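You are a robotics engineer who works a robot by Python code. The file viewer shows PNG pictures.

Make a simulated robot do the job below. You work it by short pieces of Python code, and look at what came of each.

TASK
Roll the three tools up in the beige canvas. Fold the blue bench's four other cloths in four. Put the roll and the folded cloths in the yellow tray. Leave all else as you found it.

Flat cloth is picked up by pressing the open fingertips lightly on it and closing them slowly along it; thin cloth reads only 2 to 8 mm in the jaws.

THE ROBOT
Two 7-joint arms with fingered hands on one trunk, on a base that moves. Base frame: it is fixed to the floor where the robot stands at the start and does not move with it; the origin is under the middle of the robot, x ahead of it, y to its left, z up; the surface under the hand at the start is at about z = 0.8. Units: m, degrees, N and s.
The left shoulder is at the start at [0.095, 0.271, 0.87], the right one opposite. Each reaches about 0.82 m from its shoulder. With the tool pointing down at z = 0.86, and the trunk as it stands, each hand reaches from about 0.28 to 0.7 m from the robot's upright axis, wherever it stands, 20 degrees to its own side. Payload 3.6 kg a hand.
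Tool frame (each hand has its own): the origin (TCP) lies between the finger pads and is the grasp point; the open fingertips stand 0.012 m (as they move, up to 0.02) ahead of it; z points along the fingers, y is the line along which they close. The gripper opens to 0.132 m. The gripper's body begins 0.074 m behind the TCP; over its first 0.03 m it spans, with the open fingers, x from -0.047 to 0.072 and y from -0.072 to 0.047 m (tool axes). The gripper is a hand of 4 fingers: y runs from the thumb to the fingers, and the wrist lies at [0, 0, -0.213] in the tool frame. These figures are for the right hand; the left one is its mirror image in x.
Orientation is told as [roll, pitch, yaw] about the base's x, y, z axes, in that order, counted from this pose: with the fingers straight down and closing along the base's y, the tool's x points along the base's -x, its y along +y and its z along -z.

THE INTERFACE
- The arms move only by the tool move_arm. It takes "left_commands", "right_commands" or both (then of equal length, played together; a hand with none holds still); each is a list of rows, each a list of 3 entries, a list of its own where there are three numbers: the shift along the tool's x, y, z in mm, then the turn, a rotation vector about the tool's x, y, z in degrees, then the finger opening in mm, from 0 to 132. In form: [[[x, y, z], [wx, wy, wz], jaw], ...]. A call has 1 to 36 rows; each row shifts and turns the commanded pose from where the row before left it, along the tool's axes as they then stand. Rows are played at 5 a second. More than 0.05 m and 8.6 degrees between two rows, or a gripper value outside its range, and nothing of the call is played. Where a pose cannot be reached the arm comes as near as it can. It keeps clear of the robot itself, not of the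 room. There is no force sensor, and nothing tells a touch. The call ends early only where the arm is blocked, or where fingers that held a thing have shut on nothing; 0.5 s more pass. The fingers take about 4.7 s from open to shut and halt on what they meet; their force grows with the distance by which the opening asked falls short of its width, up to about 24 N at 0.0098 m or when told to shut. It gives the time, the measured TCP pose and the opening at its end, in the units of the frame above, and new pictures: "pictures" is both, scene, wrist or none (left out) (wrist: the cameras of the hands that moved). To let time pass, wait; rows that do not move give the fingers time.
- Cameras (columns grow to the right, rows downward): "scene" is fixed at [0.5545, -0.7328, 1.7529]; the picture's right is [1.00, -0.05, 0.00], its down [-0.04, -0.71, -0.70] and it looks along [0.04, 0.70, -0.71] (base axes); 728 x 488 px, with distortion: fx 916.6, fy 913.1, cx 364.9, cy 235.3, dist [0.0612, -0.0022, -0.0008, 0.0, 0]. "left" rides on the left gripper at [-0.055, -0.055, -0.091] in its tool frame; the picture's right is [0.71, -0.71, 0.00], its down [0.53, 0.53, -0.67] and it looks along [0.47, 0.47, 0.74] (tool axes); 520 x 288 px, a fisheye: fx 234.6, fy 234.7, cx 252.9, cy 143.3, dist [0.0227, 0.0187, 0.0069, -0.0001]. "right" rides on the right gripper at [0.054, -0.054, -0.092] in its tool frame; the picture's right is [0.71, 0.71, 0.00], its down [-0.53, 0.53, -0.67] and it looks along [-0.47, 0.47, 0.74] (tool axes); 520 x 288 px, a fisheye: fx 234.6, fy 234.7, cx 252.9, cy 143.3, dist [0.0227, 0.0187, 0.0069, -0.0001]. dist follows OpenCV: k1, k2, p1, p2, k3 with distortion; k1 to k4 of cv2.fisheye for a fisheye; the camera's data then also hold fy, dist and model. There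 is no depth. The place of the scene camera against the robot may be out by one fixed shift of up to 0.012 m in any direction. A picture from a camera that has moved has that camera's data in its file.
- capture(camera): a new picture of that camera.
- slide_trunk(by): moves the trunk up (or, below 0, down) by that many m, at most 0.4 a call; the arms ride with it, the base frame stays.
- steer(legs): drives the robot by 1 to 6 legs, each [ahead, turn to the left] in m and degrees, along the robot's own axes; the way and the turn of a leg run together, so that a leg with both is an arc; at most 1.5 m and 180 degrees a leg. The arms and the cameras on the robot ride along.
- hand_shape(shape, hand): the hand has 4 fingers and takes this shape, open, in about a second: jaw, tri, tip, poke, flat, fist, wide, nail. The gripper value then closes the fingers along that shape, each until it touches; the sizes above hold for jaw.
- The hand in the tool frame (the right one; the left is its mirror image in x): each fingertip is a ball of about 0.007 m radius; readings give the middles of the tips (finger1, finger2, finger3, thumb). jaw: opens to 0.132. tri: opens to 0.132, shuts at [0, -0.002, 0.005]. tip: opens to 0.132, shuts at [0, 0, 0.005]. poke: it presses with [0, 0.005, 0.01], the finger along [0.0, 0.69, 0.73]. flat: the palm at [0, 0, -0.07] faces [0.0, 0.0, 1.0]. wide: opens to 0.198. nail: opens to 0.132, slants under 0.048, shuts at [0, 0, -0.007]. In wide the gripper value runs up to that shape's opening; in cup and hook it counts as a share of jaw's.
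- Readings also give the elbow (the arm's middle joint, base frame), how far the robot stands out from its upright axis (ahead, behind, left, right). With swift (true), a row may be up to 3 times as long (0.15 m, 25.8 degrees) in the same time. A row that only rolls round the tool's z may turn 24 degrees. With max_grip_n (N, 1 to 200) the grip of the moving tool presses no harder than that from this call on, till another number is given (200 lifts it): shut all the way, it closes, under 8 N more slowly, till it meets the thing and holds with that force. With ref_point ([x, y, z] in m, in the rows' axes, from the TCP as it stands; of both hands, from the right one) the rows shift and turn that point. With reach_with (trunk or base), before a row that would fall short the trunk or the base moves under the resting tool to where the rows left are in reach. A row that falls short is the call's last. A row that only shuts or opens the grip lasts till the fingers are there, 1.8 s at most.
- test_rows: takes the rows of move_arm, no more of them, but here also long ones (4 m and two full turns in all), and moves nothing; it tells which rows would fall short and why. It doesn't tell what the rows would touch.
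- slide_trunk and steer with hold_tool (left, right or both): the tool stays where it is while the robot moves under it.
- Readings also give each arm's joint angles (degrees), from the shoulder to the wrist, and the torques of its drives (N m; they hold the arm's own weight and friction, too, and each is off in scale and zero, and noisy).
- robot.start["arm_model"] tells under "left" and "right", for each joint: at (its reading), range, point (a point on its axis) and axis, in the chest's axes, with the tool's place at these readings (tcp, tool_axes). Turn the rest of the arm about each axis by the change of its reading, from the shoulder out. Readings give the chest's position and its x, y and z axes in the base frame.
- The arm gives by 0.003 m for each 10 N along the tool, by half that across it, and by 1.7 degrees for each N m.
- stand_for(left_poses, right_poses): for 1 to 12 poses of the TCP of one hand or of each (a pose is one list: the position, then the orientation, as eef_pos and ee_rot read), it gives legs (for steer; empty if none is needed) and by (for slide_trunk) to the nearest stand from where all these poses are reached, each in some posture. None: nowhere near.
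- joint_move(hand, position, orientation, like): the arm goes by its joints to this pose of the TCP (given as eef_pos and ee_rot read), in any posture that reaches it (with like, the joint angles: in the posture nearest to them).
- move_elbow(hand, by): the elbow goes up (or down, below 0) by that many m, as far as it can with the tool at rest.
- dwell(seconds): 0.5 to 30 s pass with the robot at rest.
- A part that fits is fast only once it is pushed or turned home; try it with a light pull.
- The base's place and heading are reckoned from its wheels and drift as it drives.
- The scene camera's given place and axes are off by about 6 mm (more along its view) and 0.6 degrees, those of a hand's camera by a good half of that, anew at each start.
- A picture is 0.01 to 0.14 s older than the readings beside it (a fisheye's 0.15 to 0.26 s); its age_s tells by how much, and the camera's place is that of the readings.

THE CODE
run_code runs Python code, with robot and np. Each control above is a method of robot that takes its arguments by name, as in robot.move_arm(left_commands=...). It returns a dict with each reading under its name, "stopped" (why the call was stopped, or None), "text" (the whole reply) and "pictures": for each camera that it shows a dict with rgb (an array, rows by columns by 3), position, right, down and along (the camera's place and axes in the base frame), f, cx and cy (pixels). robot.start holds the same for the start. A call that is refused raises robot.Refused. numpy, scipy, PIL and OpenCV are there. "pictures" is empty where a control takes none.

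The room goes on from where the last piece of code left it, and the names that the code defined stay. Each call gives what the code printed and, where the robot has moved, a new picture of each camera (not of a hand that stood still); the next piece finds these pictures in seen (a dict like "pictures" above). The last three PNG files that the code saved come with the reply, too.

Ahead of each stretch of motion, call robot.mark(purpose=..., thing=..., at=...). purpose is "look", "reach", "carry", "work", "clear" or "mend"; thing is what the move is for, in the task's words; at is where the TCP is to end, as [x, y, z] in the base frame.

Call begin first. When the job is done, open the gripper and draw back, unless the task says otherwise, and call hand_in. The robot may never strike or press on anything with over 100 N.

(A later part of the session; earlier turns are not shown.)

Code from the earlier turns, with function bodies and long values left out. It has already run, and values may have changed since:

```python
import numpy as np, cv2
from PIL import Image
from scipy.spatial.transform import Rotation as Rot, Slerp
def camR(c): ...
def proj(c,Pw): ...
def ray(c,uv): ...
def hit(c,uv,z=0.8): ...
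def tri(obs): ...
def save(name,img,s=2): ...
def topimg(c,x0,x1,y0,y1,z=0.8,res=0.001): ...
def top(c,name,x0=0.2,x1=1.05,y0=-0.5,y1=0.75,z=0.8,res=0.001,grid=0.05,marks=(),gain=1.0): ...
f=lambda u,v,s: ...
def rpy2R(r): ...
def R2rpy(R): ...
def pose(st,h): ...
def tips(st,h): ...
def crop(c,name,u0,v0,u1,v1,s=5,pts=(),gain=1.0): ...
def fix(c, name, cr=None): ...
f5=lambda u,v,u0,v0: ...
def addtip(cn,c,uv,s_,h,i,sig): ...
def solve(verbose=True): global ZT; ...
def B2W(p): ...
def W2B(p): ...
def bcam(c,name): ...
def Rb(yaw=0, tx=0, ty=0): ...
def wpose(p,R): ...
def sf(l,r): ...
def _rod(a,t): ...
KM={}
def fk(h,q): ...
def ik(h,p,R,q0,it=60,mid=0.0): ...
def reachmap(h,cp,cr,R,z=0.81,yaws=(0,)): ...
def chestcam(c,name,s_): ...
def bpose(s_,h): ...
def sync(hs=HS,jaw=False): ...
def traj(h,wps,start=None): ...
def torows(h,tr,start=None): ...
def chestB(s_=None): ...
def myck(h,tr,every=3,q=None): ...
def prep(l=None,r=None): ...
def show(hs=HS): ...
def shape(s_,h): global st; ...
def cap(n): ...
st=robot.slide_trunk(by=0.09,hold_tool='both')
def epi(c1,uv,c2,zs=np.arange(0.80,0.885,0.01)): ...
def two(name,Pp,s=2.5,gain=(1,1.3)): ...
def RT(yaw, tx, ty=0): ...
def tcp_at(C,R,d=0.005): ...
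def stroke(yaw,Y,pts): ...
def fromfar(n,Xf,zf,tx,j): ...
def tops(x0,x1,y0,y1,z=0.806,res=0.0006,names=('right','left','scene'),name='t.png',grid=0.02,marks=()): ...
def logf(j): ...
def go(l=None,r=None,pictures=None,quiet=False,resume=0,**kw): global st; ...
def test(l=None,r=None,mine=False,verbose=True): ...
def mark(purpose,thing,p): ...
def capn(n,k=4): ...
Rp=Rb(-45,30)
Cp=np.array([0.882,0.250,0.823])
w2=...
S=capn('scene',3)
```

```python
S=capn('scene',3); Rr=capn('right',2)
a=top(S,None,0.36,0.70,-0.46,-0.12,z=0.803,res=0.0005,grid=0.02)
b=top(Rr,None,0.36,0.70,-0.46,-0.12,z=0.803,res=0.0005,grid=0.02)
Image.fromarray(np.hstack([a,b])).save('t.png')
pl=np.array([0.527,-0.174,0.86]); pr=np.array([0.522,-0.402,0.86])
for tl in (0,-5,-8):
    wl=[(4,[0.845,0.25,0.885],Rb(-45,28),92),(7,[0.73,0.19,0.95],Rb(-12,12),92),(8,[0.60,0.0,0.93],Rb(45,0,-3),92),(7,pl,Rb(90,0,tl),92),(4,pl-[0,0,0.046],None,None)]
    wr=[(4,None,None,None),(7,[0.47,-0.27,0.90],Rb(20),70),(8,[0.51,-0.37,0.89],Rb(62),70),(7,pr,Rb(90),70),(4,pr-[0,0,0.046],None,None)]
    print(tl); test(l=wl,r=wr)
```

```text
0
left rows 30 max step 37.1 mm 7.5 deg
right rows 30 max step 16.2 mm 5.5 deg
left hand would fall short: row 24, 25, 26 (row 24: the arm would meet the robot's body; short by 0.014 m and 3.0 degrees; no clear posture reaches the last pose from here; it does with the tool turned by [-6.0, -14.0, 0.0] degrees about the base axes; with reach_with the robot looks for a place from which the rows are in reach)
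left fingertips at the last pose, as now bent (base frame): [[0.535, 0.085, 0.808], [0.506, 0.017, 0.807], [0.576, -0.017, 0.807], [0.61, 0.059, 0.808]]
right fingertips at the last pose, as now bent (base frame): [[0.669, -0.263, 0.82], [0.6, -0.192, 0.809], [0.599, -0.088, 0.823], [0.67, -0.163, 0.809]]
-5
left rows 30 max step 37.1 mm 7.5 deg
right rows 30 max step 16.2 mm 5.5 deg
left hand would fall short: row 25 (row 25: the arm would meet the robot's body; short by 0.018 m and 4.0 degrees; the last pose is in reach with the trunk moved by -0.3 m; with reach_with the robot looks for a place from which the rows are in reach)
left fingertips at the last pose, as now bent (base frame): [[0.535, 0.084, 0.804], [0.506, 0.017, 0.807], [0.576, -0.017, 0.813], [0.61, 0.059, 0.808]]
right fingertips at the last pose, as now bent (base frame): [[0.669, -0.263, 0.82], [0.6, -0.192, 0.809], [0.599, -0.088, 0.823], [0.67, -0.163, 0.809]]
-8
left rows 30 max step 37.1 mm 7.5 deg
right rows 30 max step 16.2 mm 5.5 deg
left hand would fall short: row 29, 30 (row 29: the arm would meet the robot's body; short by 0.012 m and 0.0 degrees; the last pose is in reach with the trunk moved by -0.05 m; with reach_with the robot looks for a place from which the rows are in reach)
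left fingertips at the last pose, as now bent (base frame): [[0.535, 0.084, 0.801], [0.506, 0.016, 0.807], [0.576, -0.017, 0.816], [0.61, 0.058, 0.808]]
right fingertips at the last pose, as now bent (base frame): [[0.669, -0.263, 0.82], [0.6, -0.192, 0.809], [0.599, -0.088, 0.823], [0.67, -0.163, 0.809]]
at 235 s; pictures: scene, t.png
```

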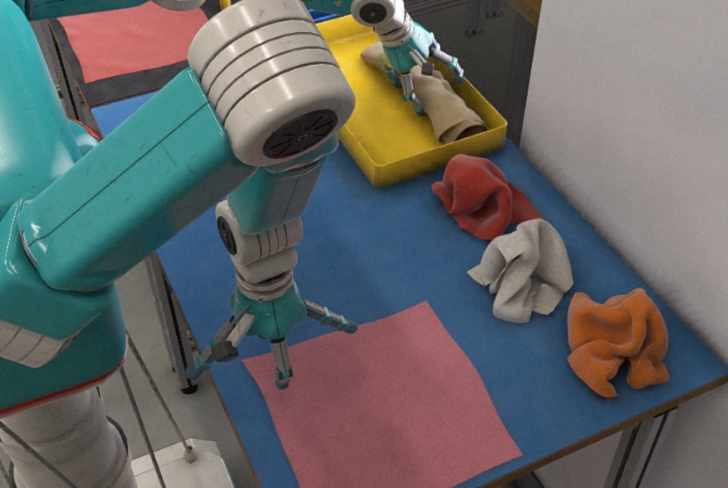

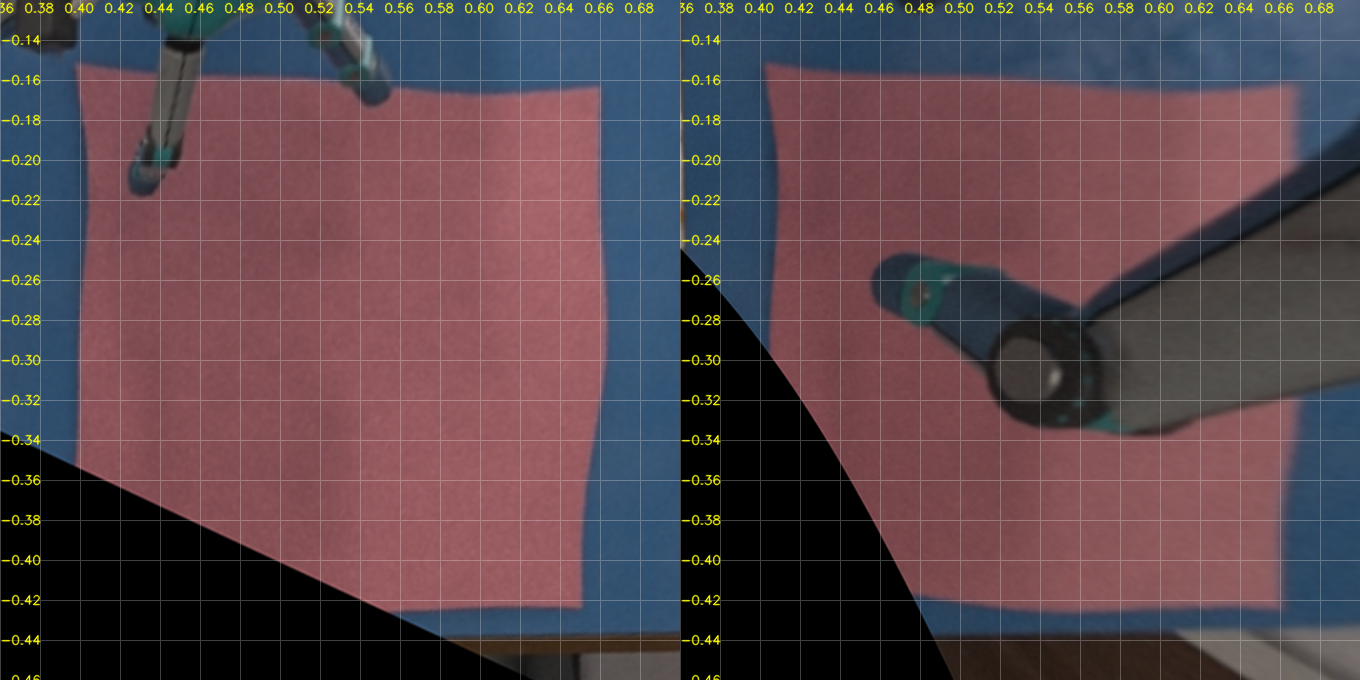

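```python
sync(['left'])
wl=[(4,[0.848,0.25,0.885],Rb(-45,28),96),(7,[0.74,0.255,0.955],Rb(-12,12),110),(8,[0.62,0.25,0.95],Rb(40,0,0),125)]
wr=[(6,[0.478,-0.215,0.885],Rb(33),90),(8,[0.530,-0.192,0.842],Rb(88),120),(5,[0.532,-0.192,0.8125],Rb(88),120)]
t_=test(l=wl,r=wr)
assert 'every row is in reach' in t_
mark('reach','the pink cloth',[0.532,-0.192,0.8125])
go(l=wl,r=wr)
print(st['right_fingertips'])
S=capn('scene',2); Rr=cap('right'); L=cap('left'); two('b.png',{'left':L,'right':Rr})
```

```text
left rows 19 max step 21.2 mm 7.3 deg
right rows 19 max step 11.9 mm 8.0 deg
every row is in reach
left fingertips at the last pose, as now bent (base frame): [[0.504, 0.51, 0.938], [0.434, 0.489, 0.937], [0.452, 0.413, 0.937], [0.532, 0.436, 0.938]]
right fingertips at the last pose, as now bent (base frame): [[0.597, -0.066, 0.819], [0.529, 0.008, 0.808], [0.532, 0.111, 0.822], [0.601, 0.034, 0.808]]
t 239.0
left p [0.6181 0.2511 0.9429] err mm [-1.9  1.1 -7.1] deg [ 0.1 -0.   0.1] w 0.1243 jaw q [ 93.  64. -89. 101. -79.  78.   4.] tau [13.58, 3.6, 5.68, -1.67, -0.04, -0.02, 0.04]
right p [ 0.5322 -0.1924  0.8138] err mm [ 0.2 -0.4  1.3] deg [-0.  -0.2  0. ] w 0.1206 tip q [ 104.   46. -122.  115.   91.  -45.  -94.] tau [12.7, 3.71, 3.06, 0.55, -0.06, -0.05, -0.11]
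[[0.0921, 0.0008, -0.0059], [-0.0002, 0.0668, 0.0053], [-0.0959, 0.0004, -0.0092], [-0.0003, -0.0671, 0.0048]]
at 239 s; pictures: scene, right, left, b.png
```

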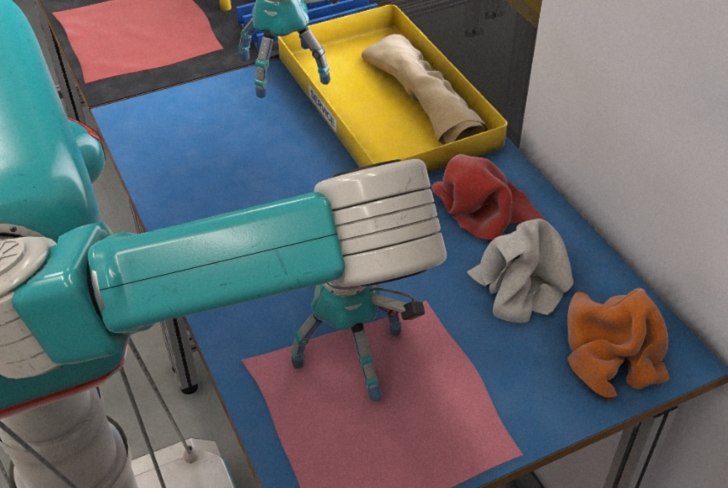

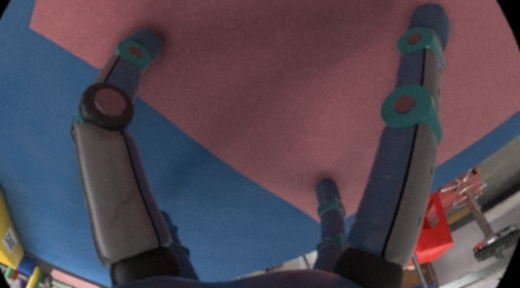

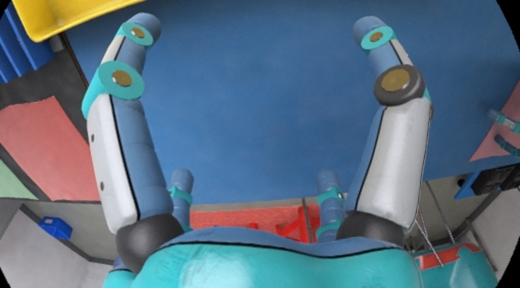

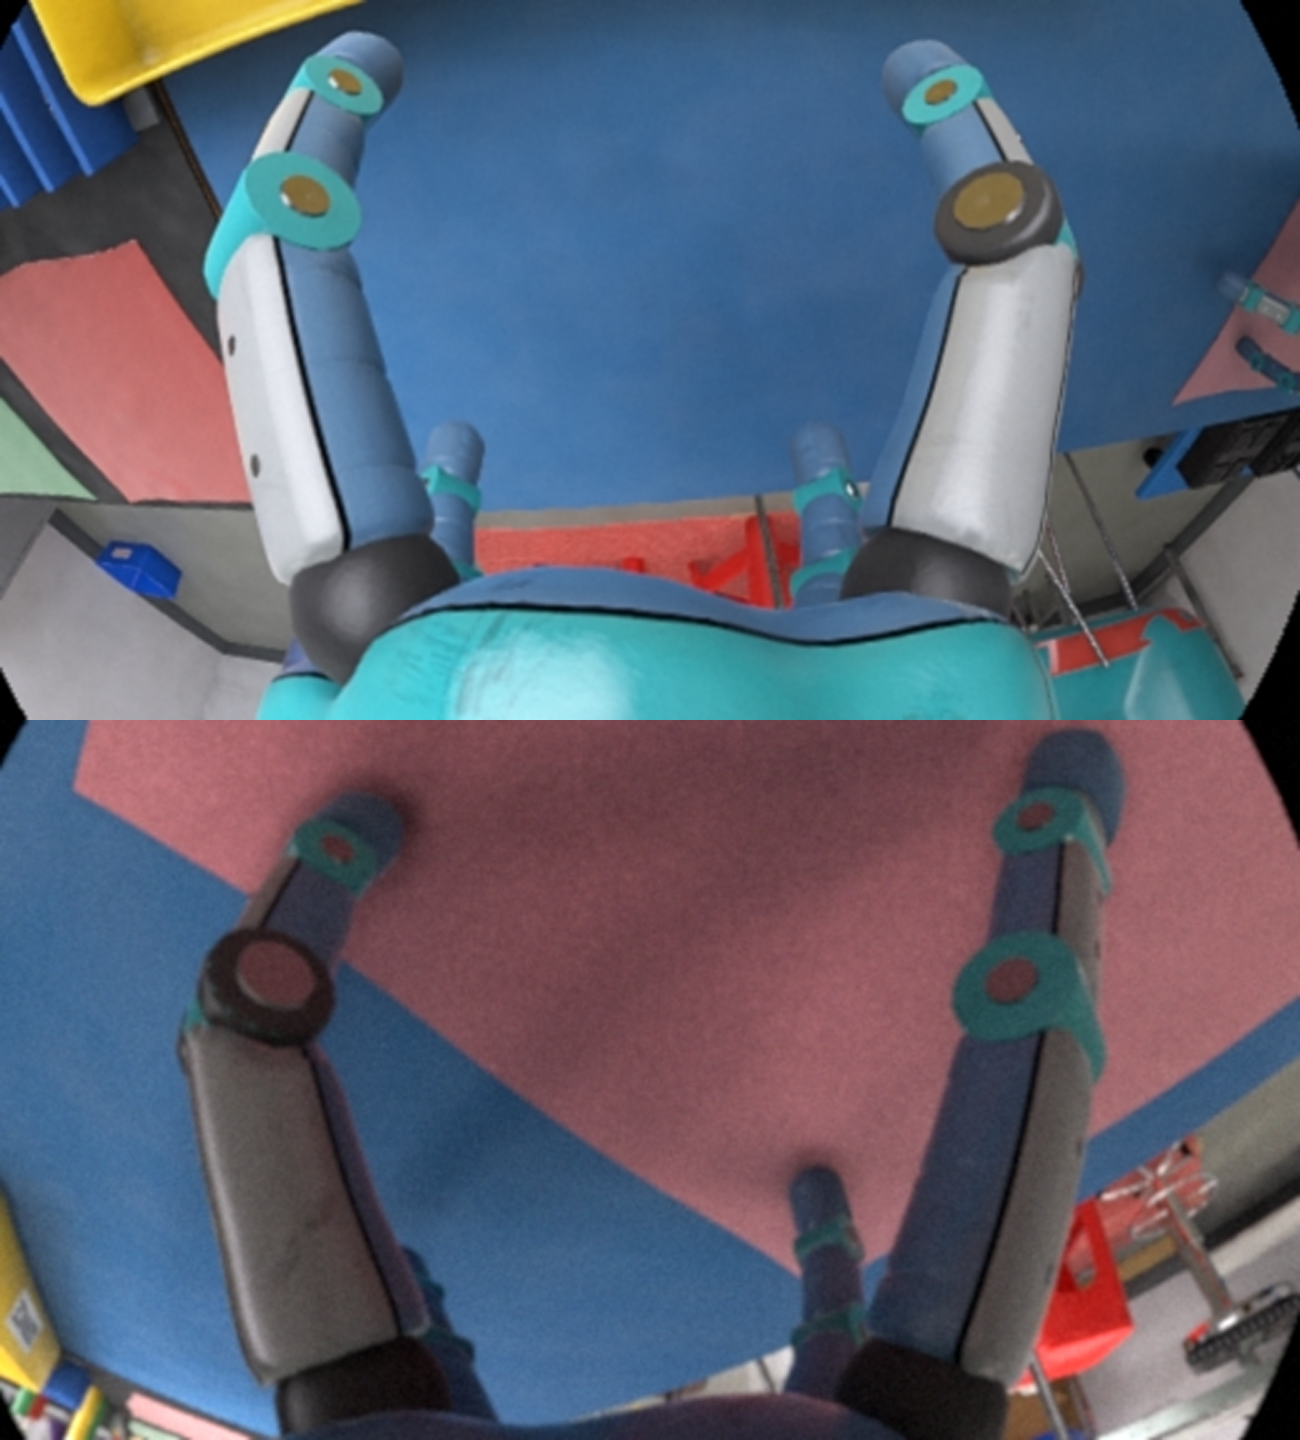

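```python
sync(['left'])
crop(S,'a.png',260,0,530,190,5)
mark('work','the pink cloth',[0.535,-0.025,0.8125])
go(r=[(14,[0.535,-0.025,0.8123],Rb(89),120)])
print(st['right_fingertips'])
S=capn('scene',2); Rr=cap('right'); L=cap('left')
```

```text
t 242.2
right p [ 0.5356 -0.0279  0.814 ] err mm [ 0.6 -2.9  1.7] deg [-0.2 -0.1 -0.4] w 0.1201 tip q [ 104.   21. -111.   96.  101.  -52.  -89.] tau [12.04, 2.62, 4.89, -0.03, -0.04, 1.08, -0.18]
[[0.0921, 0.0008, -0.0059], [-0.0002, 0.0668, 0.0053], [-0.0959, 0.0004, -0.0092], [-0.0003, -0.0671, 0.0048]]
at 242 s; pictures: scene, right, a.png
```

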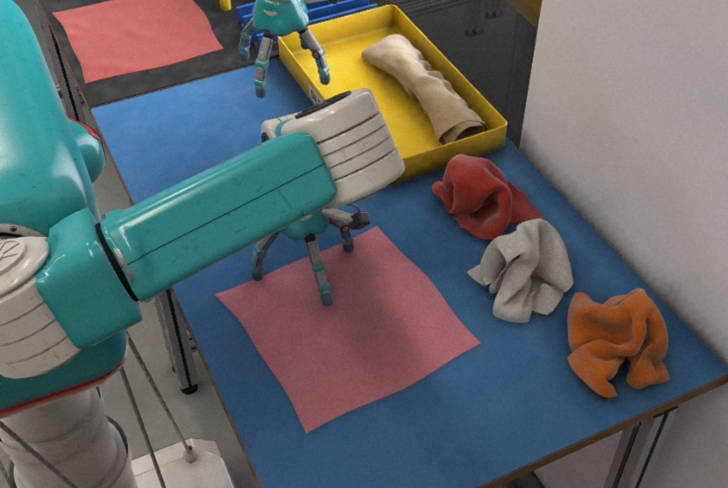

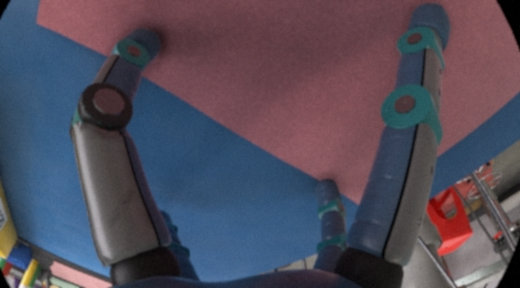

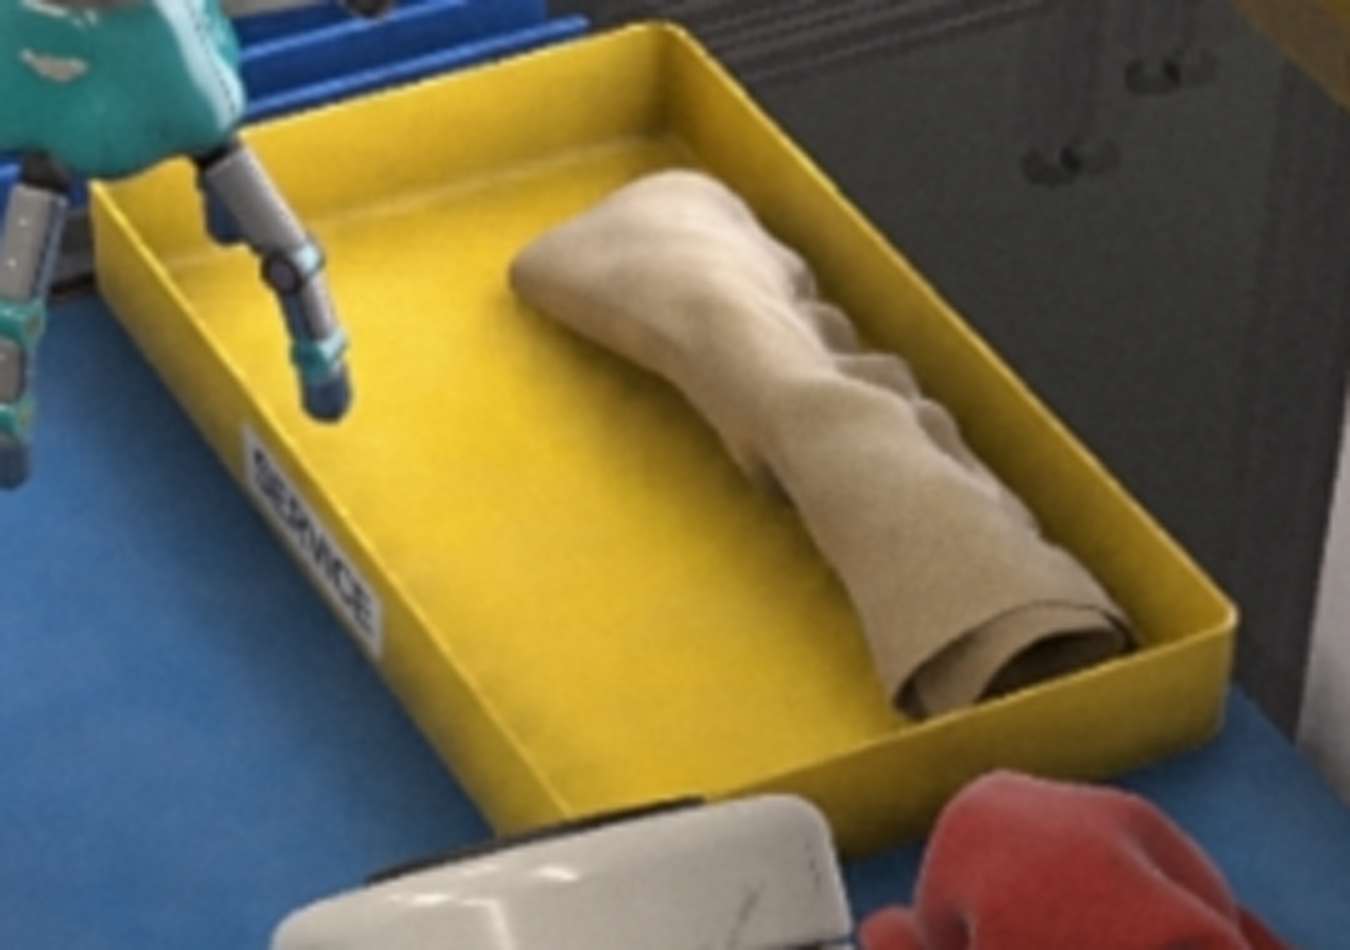

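```python
a=top(S,None,0.36,0.70,-0.31,0.03,z=0.803,res=0.0005,grid=0.02)
b=top(Rr,None,0.36,0.70,-0.31,0.03,z=0.803,res=0.0005,grid=0.02)
Image.fromarray(np.hstack([a,b])).save('t.png')
for uv in [(215.5,294),(376,226),(480,343.5),(306.5,432.5)]: print(np.round(hit(S,uv,0.803),4))
```

```text
[ 0.4039 -0.0311  0.803 ]
[ 0.6606 -0.0038  0.803 ]
[ 0.6886 -0.2597  0.803 ]
[ 0.4322 -0.289   0.803 ]
at 242 s; pictures: t.png
```

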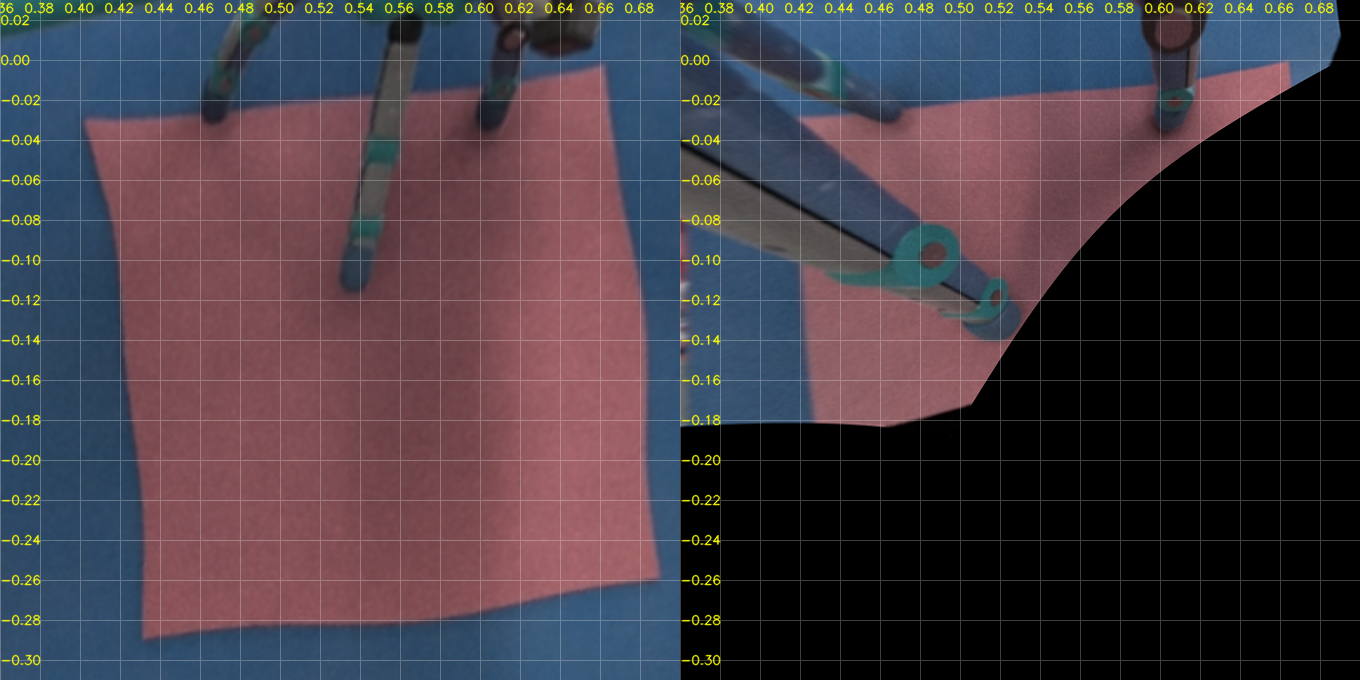

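```python
def Rx(d): return Rot.from_euler('x',d,degrees=True).as_matrix()
def Ry(d): return Rot.from_euler('y',d,degrees=True).as_matrix()
pl=np.array([0.535,-0.036,0.8145]); pr=np.array([0.559,-0.253,0.8135])
RL=Rb(96.3); RR=Rb(96.3)@Rx(1.2)
mark('reach','the pink cloth',pl)
shape('tip','left')
up=np.array([0,0,1.])
wl=[(8,[0.585,0.13,0.915],Rb(68),102),(9,pl+[0.002,0.008,0.035],RL,76),(3,pl+0.012*up,RL,74)]
wr=[(3,[0.536,-0.032,0.838],Rb(89),115),(12,pr+[0,0.008,0.03],RR,76),(5,pr+0.012*up,RR,74)]
t_=test(l=wl,r=wr)
assert 'every row is in reach' in t_
go(l=wl,r=wr)
print(st['left_fingertips'],st['right_fingertips'])
S=capn('scene',2); Rr=cap('right'); L=cap('left')
ims=[top(c,None,0.38,0.72,-0.31,0.03,z=0.803,res=0.0007,grid=0.02,marks=list(W2B(tips(st,'left')))+list(W2B(tips(st,'right')))) for c in (S,L,Rr)]
Image.fromarray(np.hstack(ims)).save('t.png')
```

```text
left tip 0.1309 [[-0.0923, 0.0003, -0.0065], [0.0002, 0.0736, 0.0048], [0.0924, 0.0003, -0.0065], [0.0005, -0.0733, 0.0052]]
left rows 20 max step 24.2 mm 3.8 deg
right rows 20 max step 25.1 mm 0.8 deg
every row is in reach
left fingertips at the last pose, as now bent (base frame): [[0.466, 0.248, 0.832], [0.445, 0.133, 0.82], [0.553, 0.085, 0.832], [0.574, 0.202, 0.821]]
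right fingertips at the last pose, as now bent (base frame): [[0.657, -0.106, 0.832], [0.554, -0.057, 0.82], [0.567, 0.059, 0.835], [0.672, 0.006, 0.823]]
t 247.7
left p [ 0.5349 -0.0352  0.8254] err mm [-0.1  0.8 -1.1] deg [ 0.2 -0.3 -0.4] w 0.0746 tip q [ 94.  17. -95.  89. -88.  68.  96.] tau [15.03, 3.91, 5.35, -0.94, -0.06, 0.02, 0.08]
right p [ 0.5595 -0.2534  0.8257] err mm [ 0.5 -0.4  0.2] deg [-0.1  0.1 -0.2] w 0.0752 tip q [ 102.   56. -122.  113.   93.  -47. -116.] tau [13.92, 3.51, 4.09, 0.19, -0.06, -0.04, -0.11]
[[-0.0959, -0.0006, -0.0091], [0.0003, 0.044, 0.004], [0.0979, 0.0008, -0.0099], [-0.0006, -0.0441, 0.0049]] [[0.0949, 0.0001, -0.008], [0.0009, 0.0438, 0.005], [-0.0959, 0.0004, -0.0092], [-0.0002, -0.0441, 0.005]]
at 248 s; pictures: scene, right, left, t.png
```

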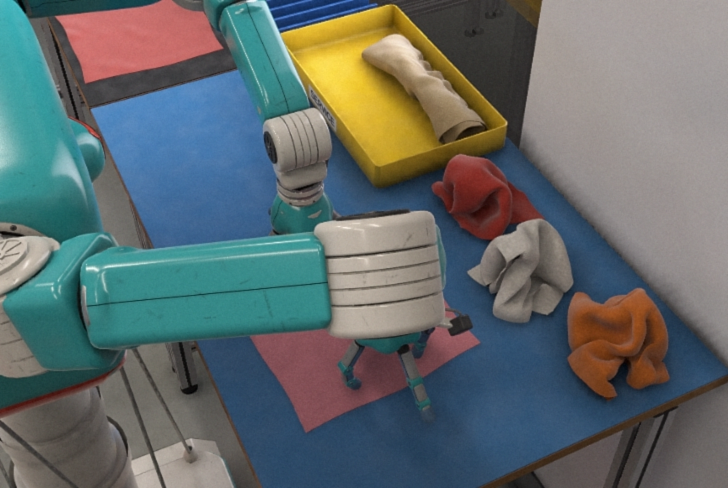

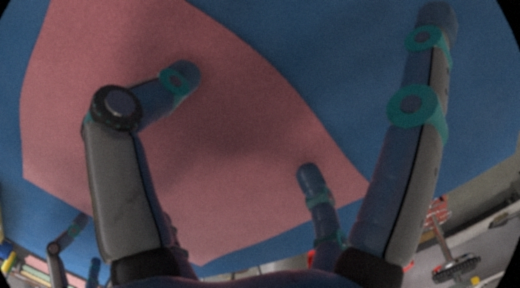

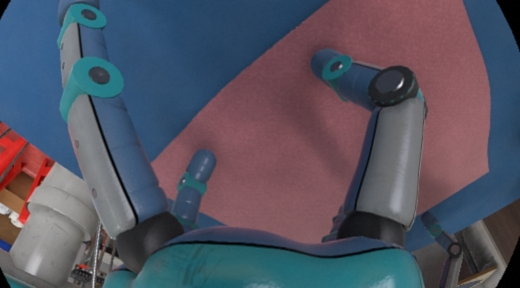

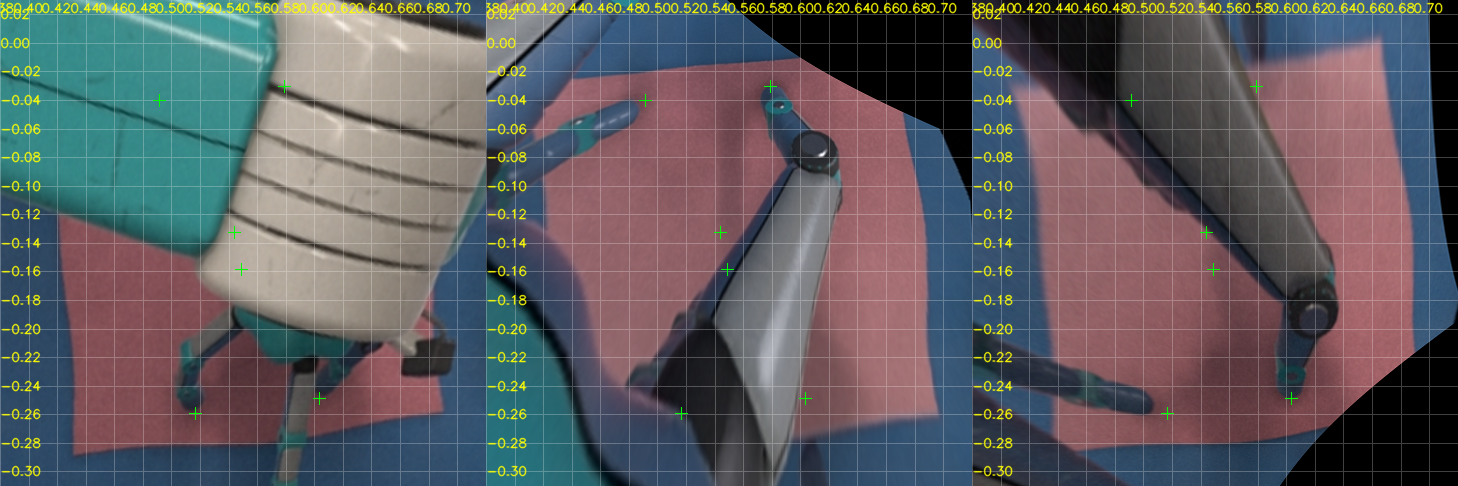

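```python
mark('reach','the pink cloth',pl)
go(l=[(3,pl,RL,74)],r=[(3,pr,RR,74)])
mark('work','the pink cloth',pl)
go(l=[(20,pl,RL,44)],r=[(20,pr,RR,44)],max_grip_n=4)
print(st['left_fingertips'],st['right_fingertips'])
def look(k=1):
    global S,L,Rr
    S=capn('scene',k); L=capn('left',k); Rr=capn('right',k); two('b.png',{'left':L,'right':Rr})
look()
```

```text
t 248.8
left p [ 0.5344 -0.0359  0.8161] err mm [-0.6  0.1  1.6] deg [ 0.2 -0.2 -0.4] w 0.0748 tip q [ 93.  16. -96.  88. -89.  67.  96.] tau [12.3, 2.71, 3.6, -0.87, -0.09, -0.08, 0.08]
right p [ 0.5588 -0.2532  0.8148] err mm [-0.2 -0.2  1.3] deg [-0.1  0.2 -0.2] w 0.0748 tip q [ 101.   55. -122.  113.   91.  -46. -115.] tau [12.83, 2.92, 3.71, -0.05, 0.0, 0.11, -0.1]
t 254.1
left p [ 0.5362 -0.0359  0.8163] err mm [1.2 0.1 1.8] deg [ 0.2 -0.9 -0.4] w 0.0429 tip q [ 93.  16. -96.  88. -89.  67.  96.] tau [11.78, 1.72, 3.82, 0.15, 0.66, -0.04, 0.08]
right p [ 0.5588 -0.2531  0.815 ] err mm [-0.2 -0.1  1.5] deg [-0.1  0.2 -0.2] w 0.0442 tip q [ 101.   55. -122.  113.   91.  -46. -115.] tau [13.04, 3.71, 3.67, -0.15, -0.14, 0.15, -0.18]
[[-0.0876, -0.0005, -0.0023], [-0.0007, 0.0228, 0.0045], [0.0873, 0.0003, -0.0023], [-0.0005, -0.03, 0.0044]] [[0.0964, 0.0, -0.0087], [0.0001, 0.0284, 0.0043], [-0.0959, 0.0004, -0.0092], [0.0003, -0.0278, 0.0052]]
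at 254 s; pictures: scene, right, left, b.png
```

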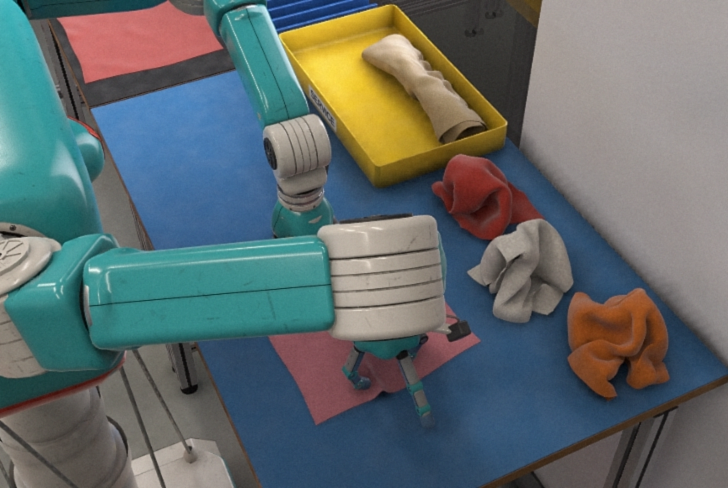

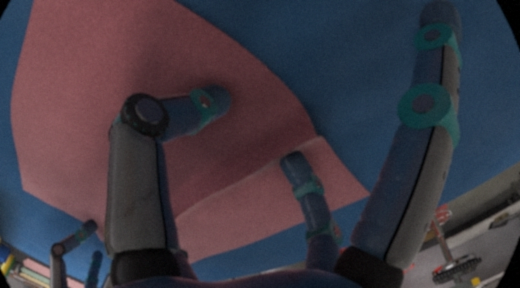

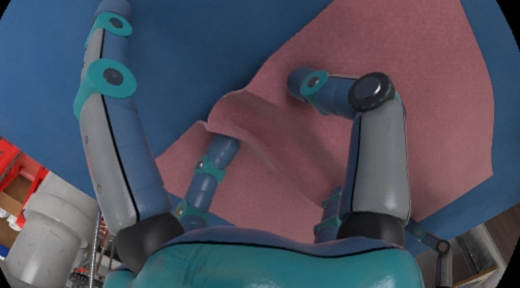

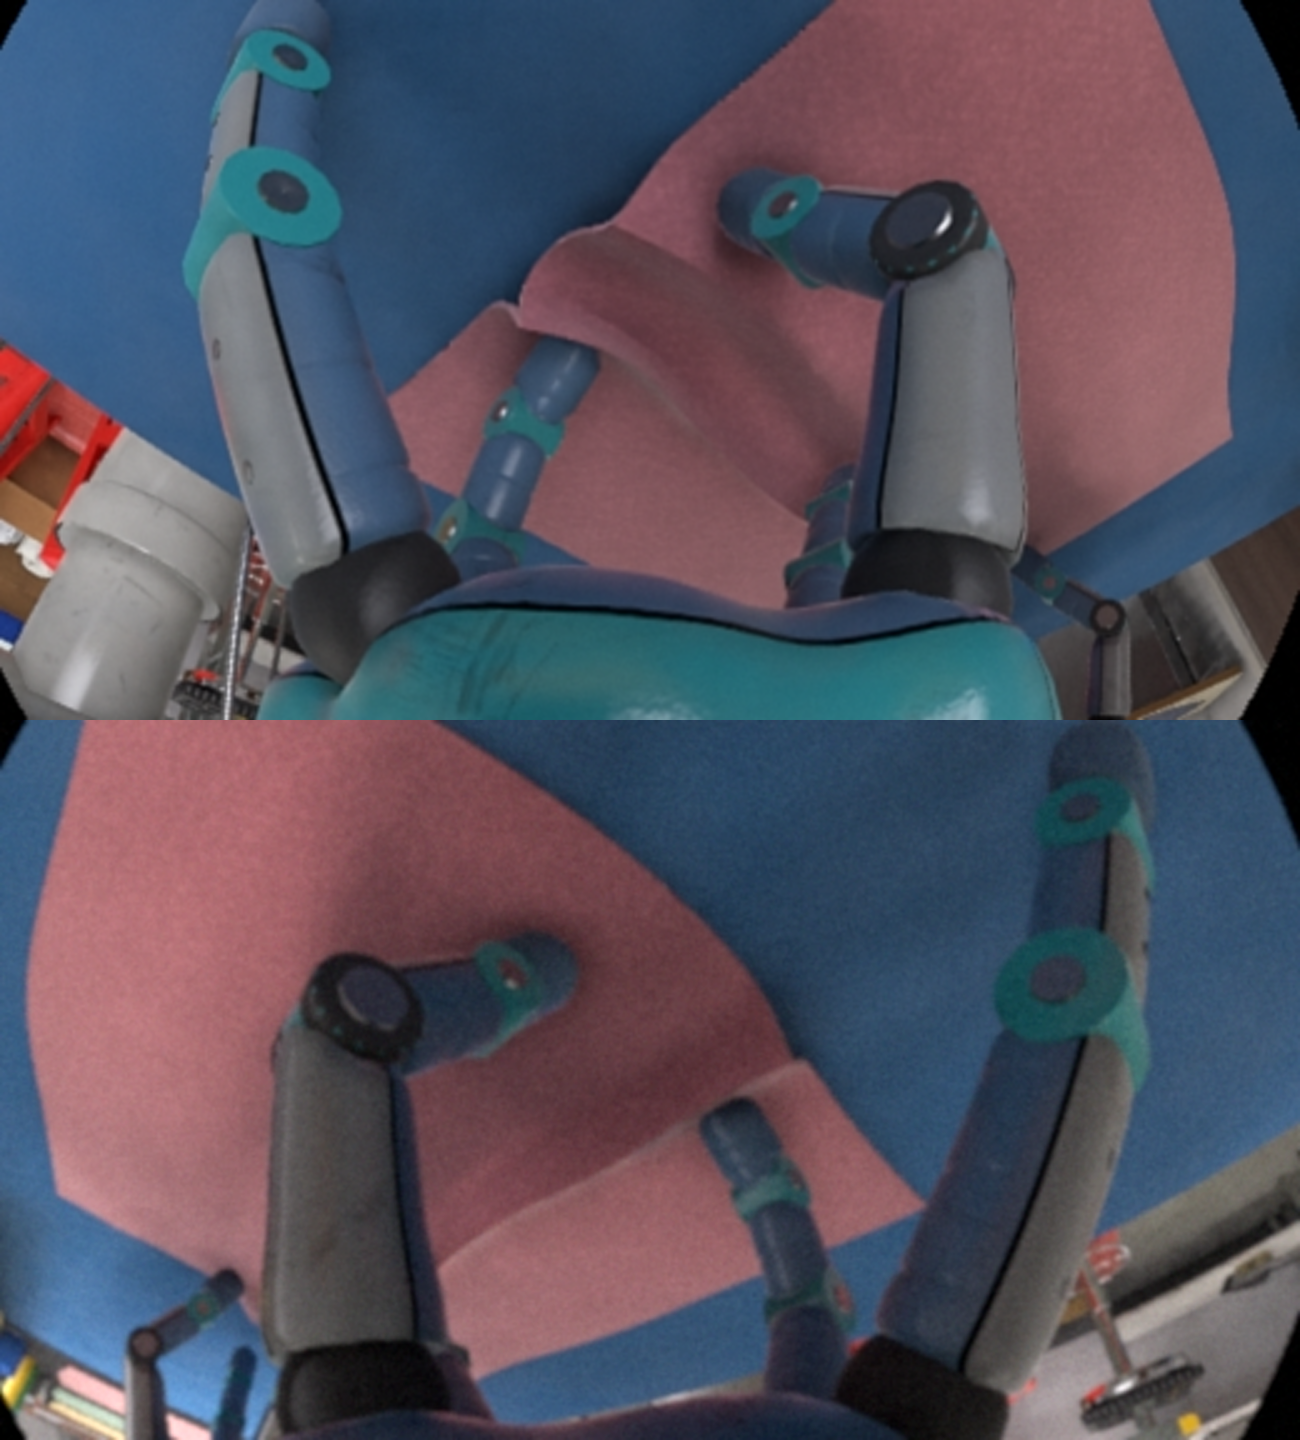

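```python
def tri3(x0,x1,y0,y1,z=0.803,res=0.0007,cams=None,name='t.png',marks=None,gain=1.0):
    mk=list(W2B(tips(st,'left')))+list(W2B(tips(st,'right'))) if marks is None else marks
    ims=[top(c,None,x0,x1,y0,y1,z=z,res=res,grid=0.02,marks=mk,gain=gain) for c in (cams or (S,L,Rr))]
    Image.fromarray(np.hstack(ims)).save(name)
tri3(0.38,0.72,-0.31,0.03)
```

```text
at 254 s; pictures: t.png
```

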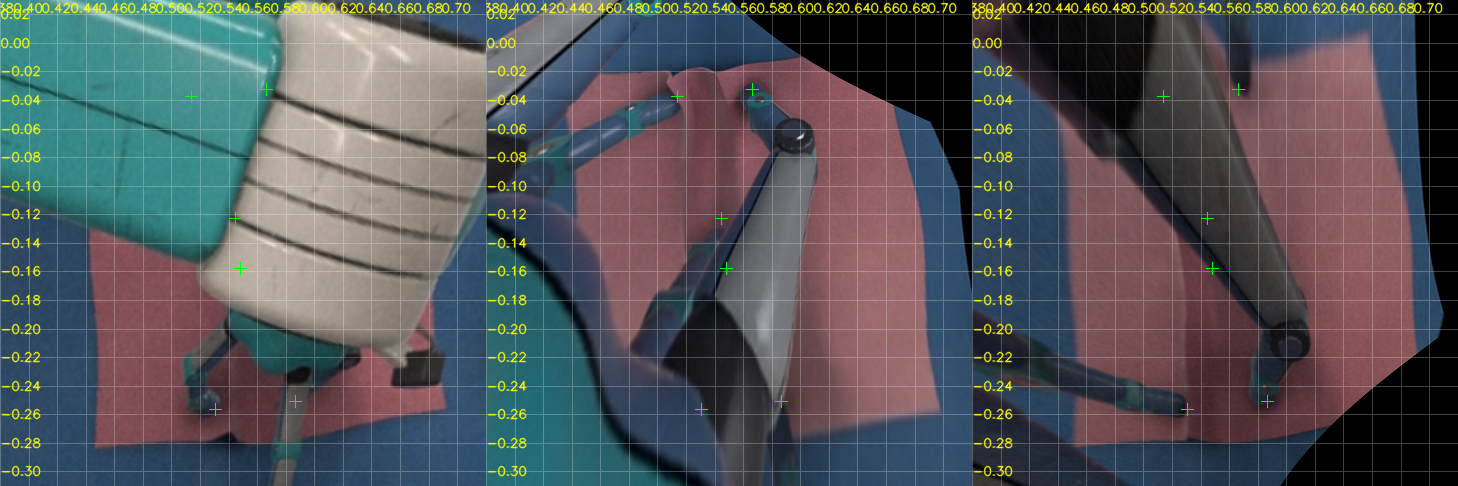

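```python
RR=Rb(96.3)@Rx(-0.4); pr=np.array([0.560,-0.253,0.8130])
go(l=[(2,pl,RL,44),(14,pl,RL,22)],r=[(2,pr,RR,44),(14,pr,RR,22)],max_grip_n=5)
print(st['left_fingertips'],st['right_fingertips'])
look(); tri3(0.38,0.72,-0.31,0.03)
```

```text
t 258.5
left p [ 0.5356 -0.0358  0.8152] err mm [0.6 0.2 0.7] deg [ 0.3 -0.5 -0.4] w 0.026 tip q [ 93.  16. -96.  88. -89.  67.  96.] tau [12.42, 2.24, 4.3, -0.72, 0.32, 0.02, 0.04]
right p [ 0.5601 -0.2532  0.8131] err mm [ 0.1 -0.2  0.1] deg [-0.2 -0.2 -0.1] w 0.0207 tip q [ 100.   55. -122.  111.   94.  -47. -117.] tau [13.88, 3.82, 4.2, 0.1, -0.08, -0.01, -0.13]
[[-0.0785, 0.0001, 0.0014], [0.0003, 0.0109, 0.0016], [0.0791, 0.0, 0.0016], [-0.0003, -0.0183, 0.0026]] [[0.085, 0.0016, -0.0014], [-0.0006, 0.012, 0.002], [-0.0798, -0.0002, 0.0021], [-0.0004, -0.0121, 0.0026]]
at 258 s; pictures: scene, right, left, b.png, t.png
```

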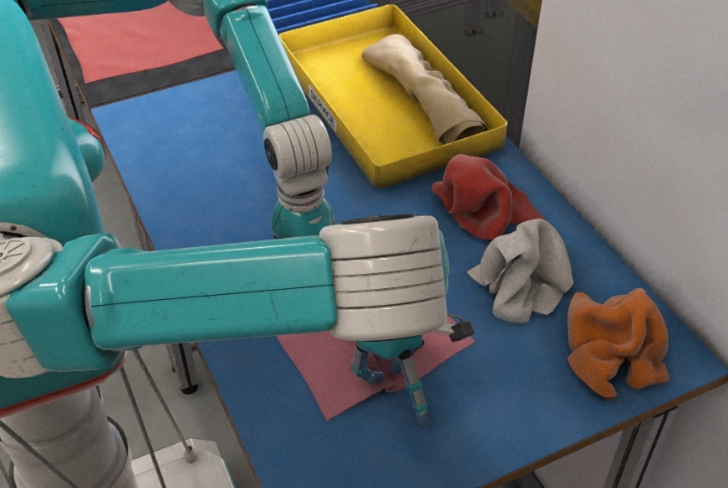

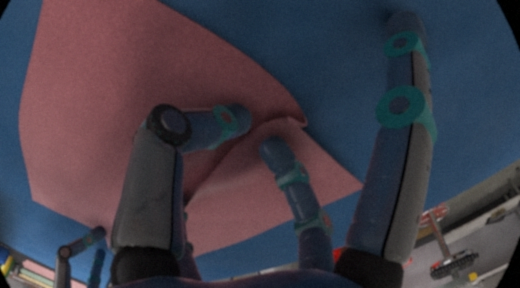

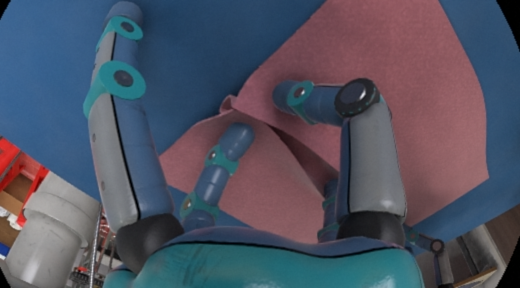

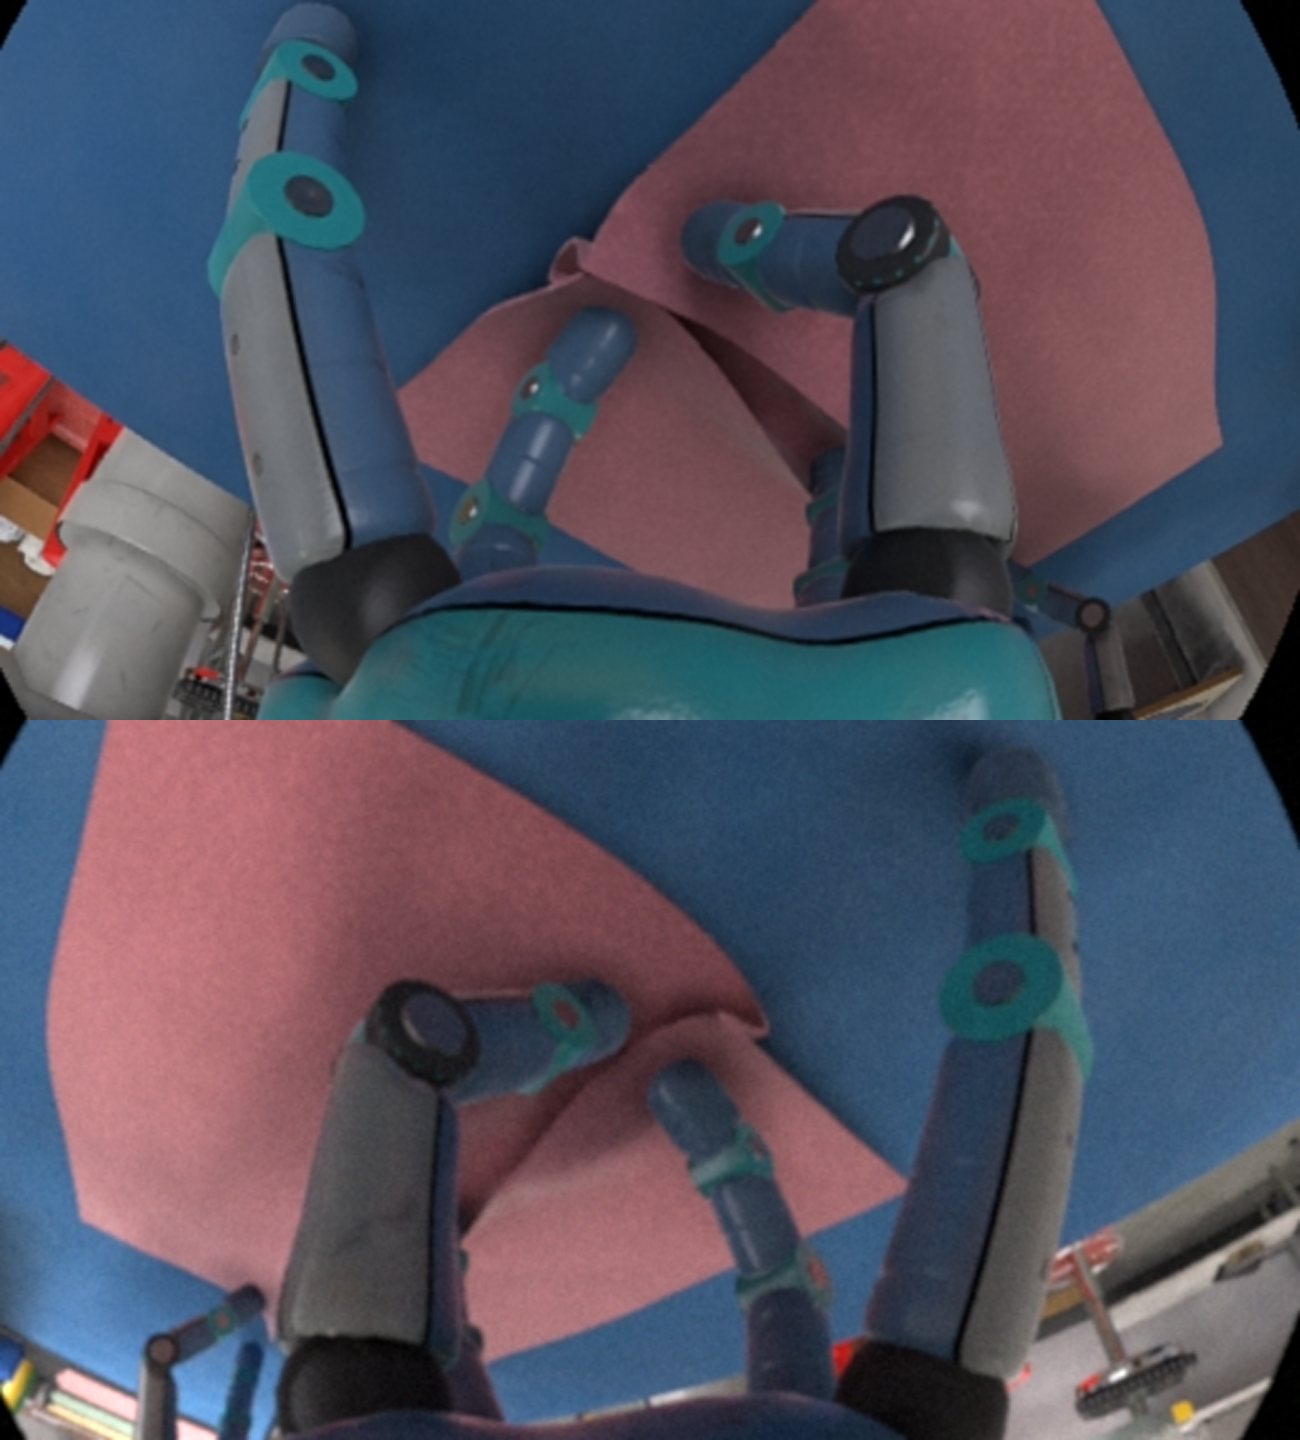

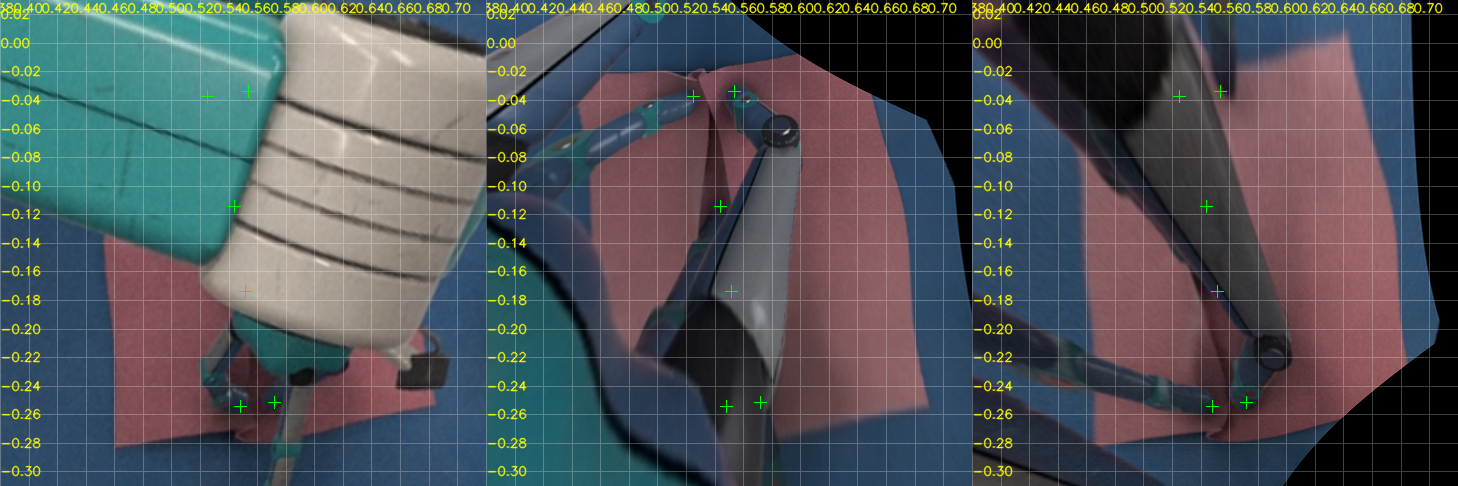

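```python
L=capn('left',4); Rr=capn('right',4); S=capn('scene',4)
a=crop(L,None,180,60,360,220,5,gain=1.3); b=crop(Rr,None,170,70,350,230,5,gain=1.8)
Image.fromarray(np.hstack([a,b])).save('b.png')
crop(S,'a.png',320,330,480,430,8,gain=1.5)
```

```text
at 258 s; pictures: b.png, a.png
```

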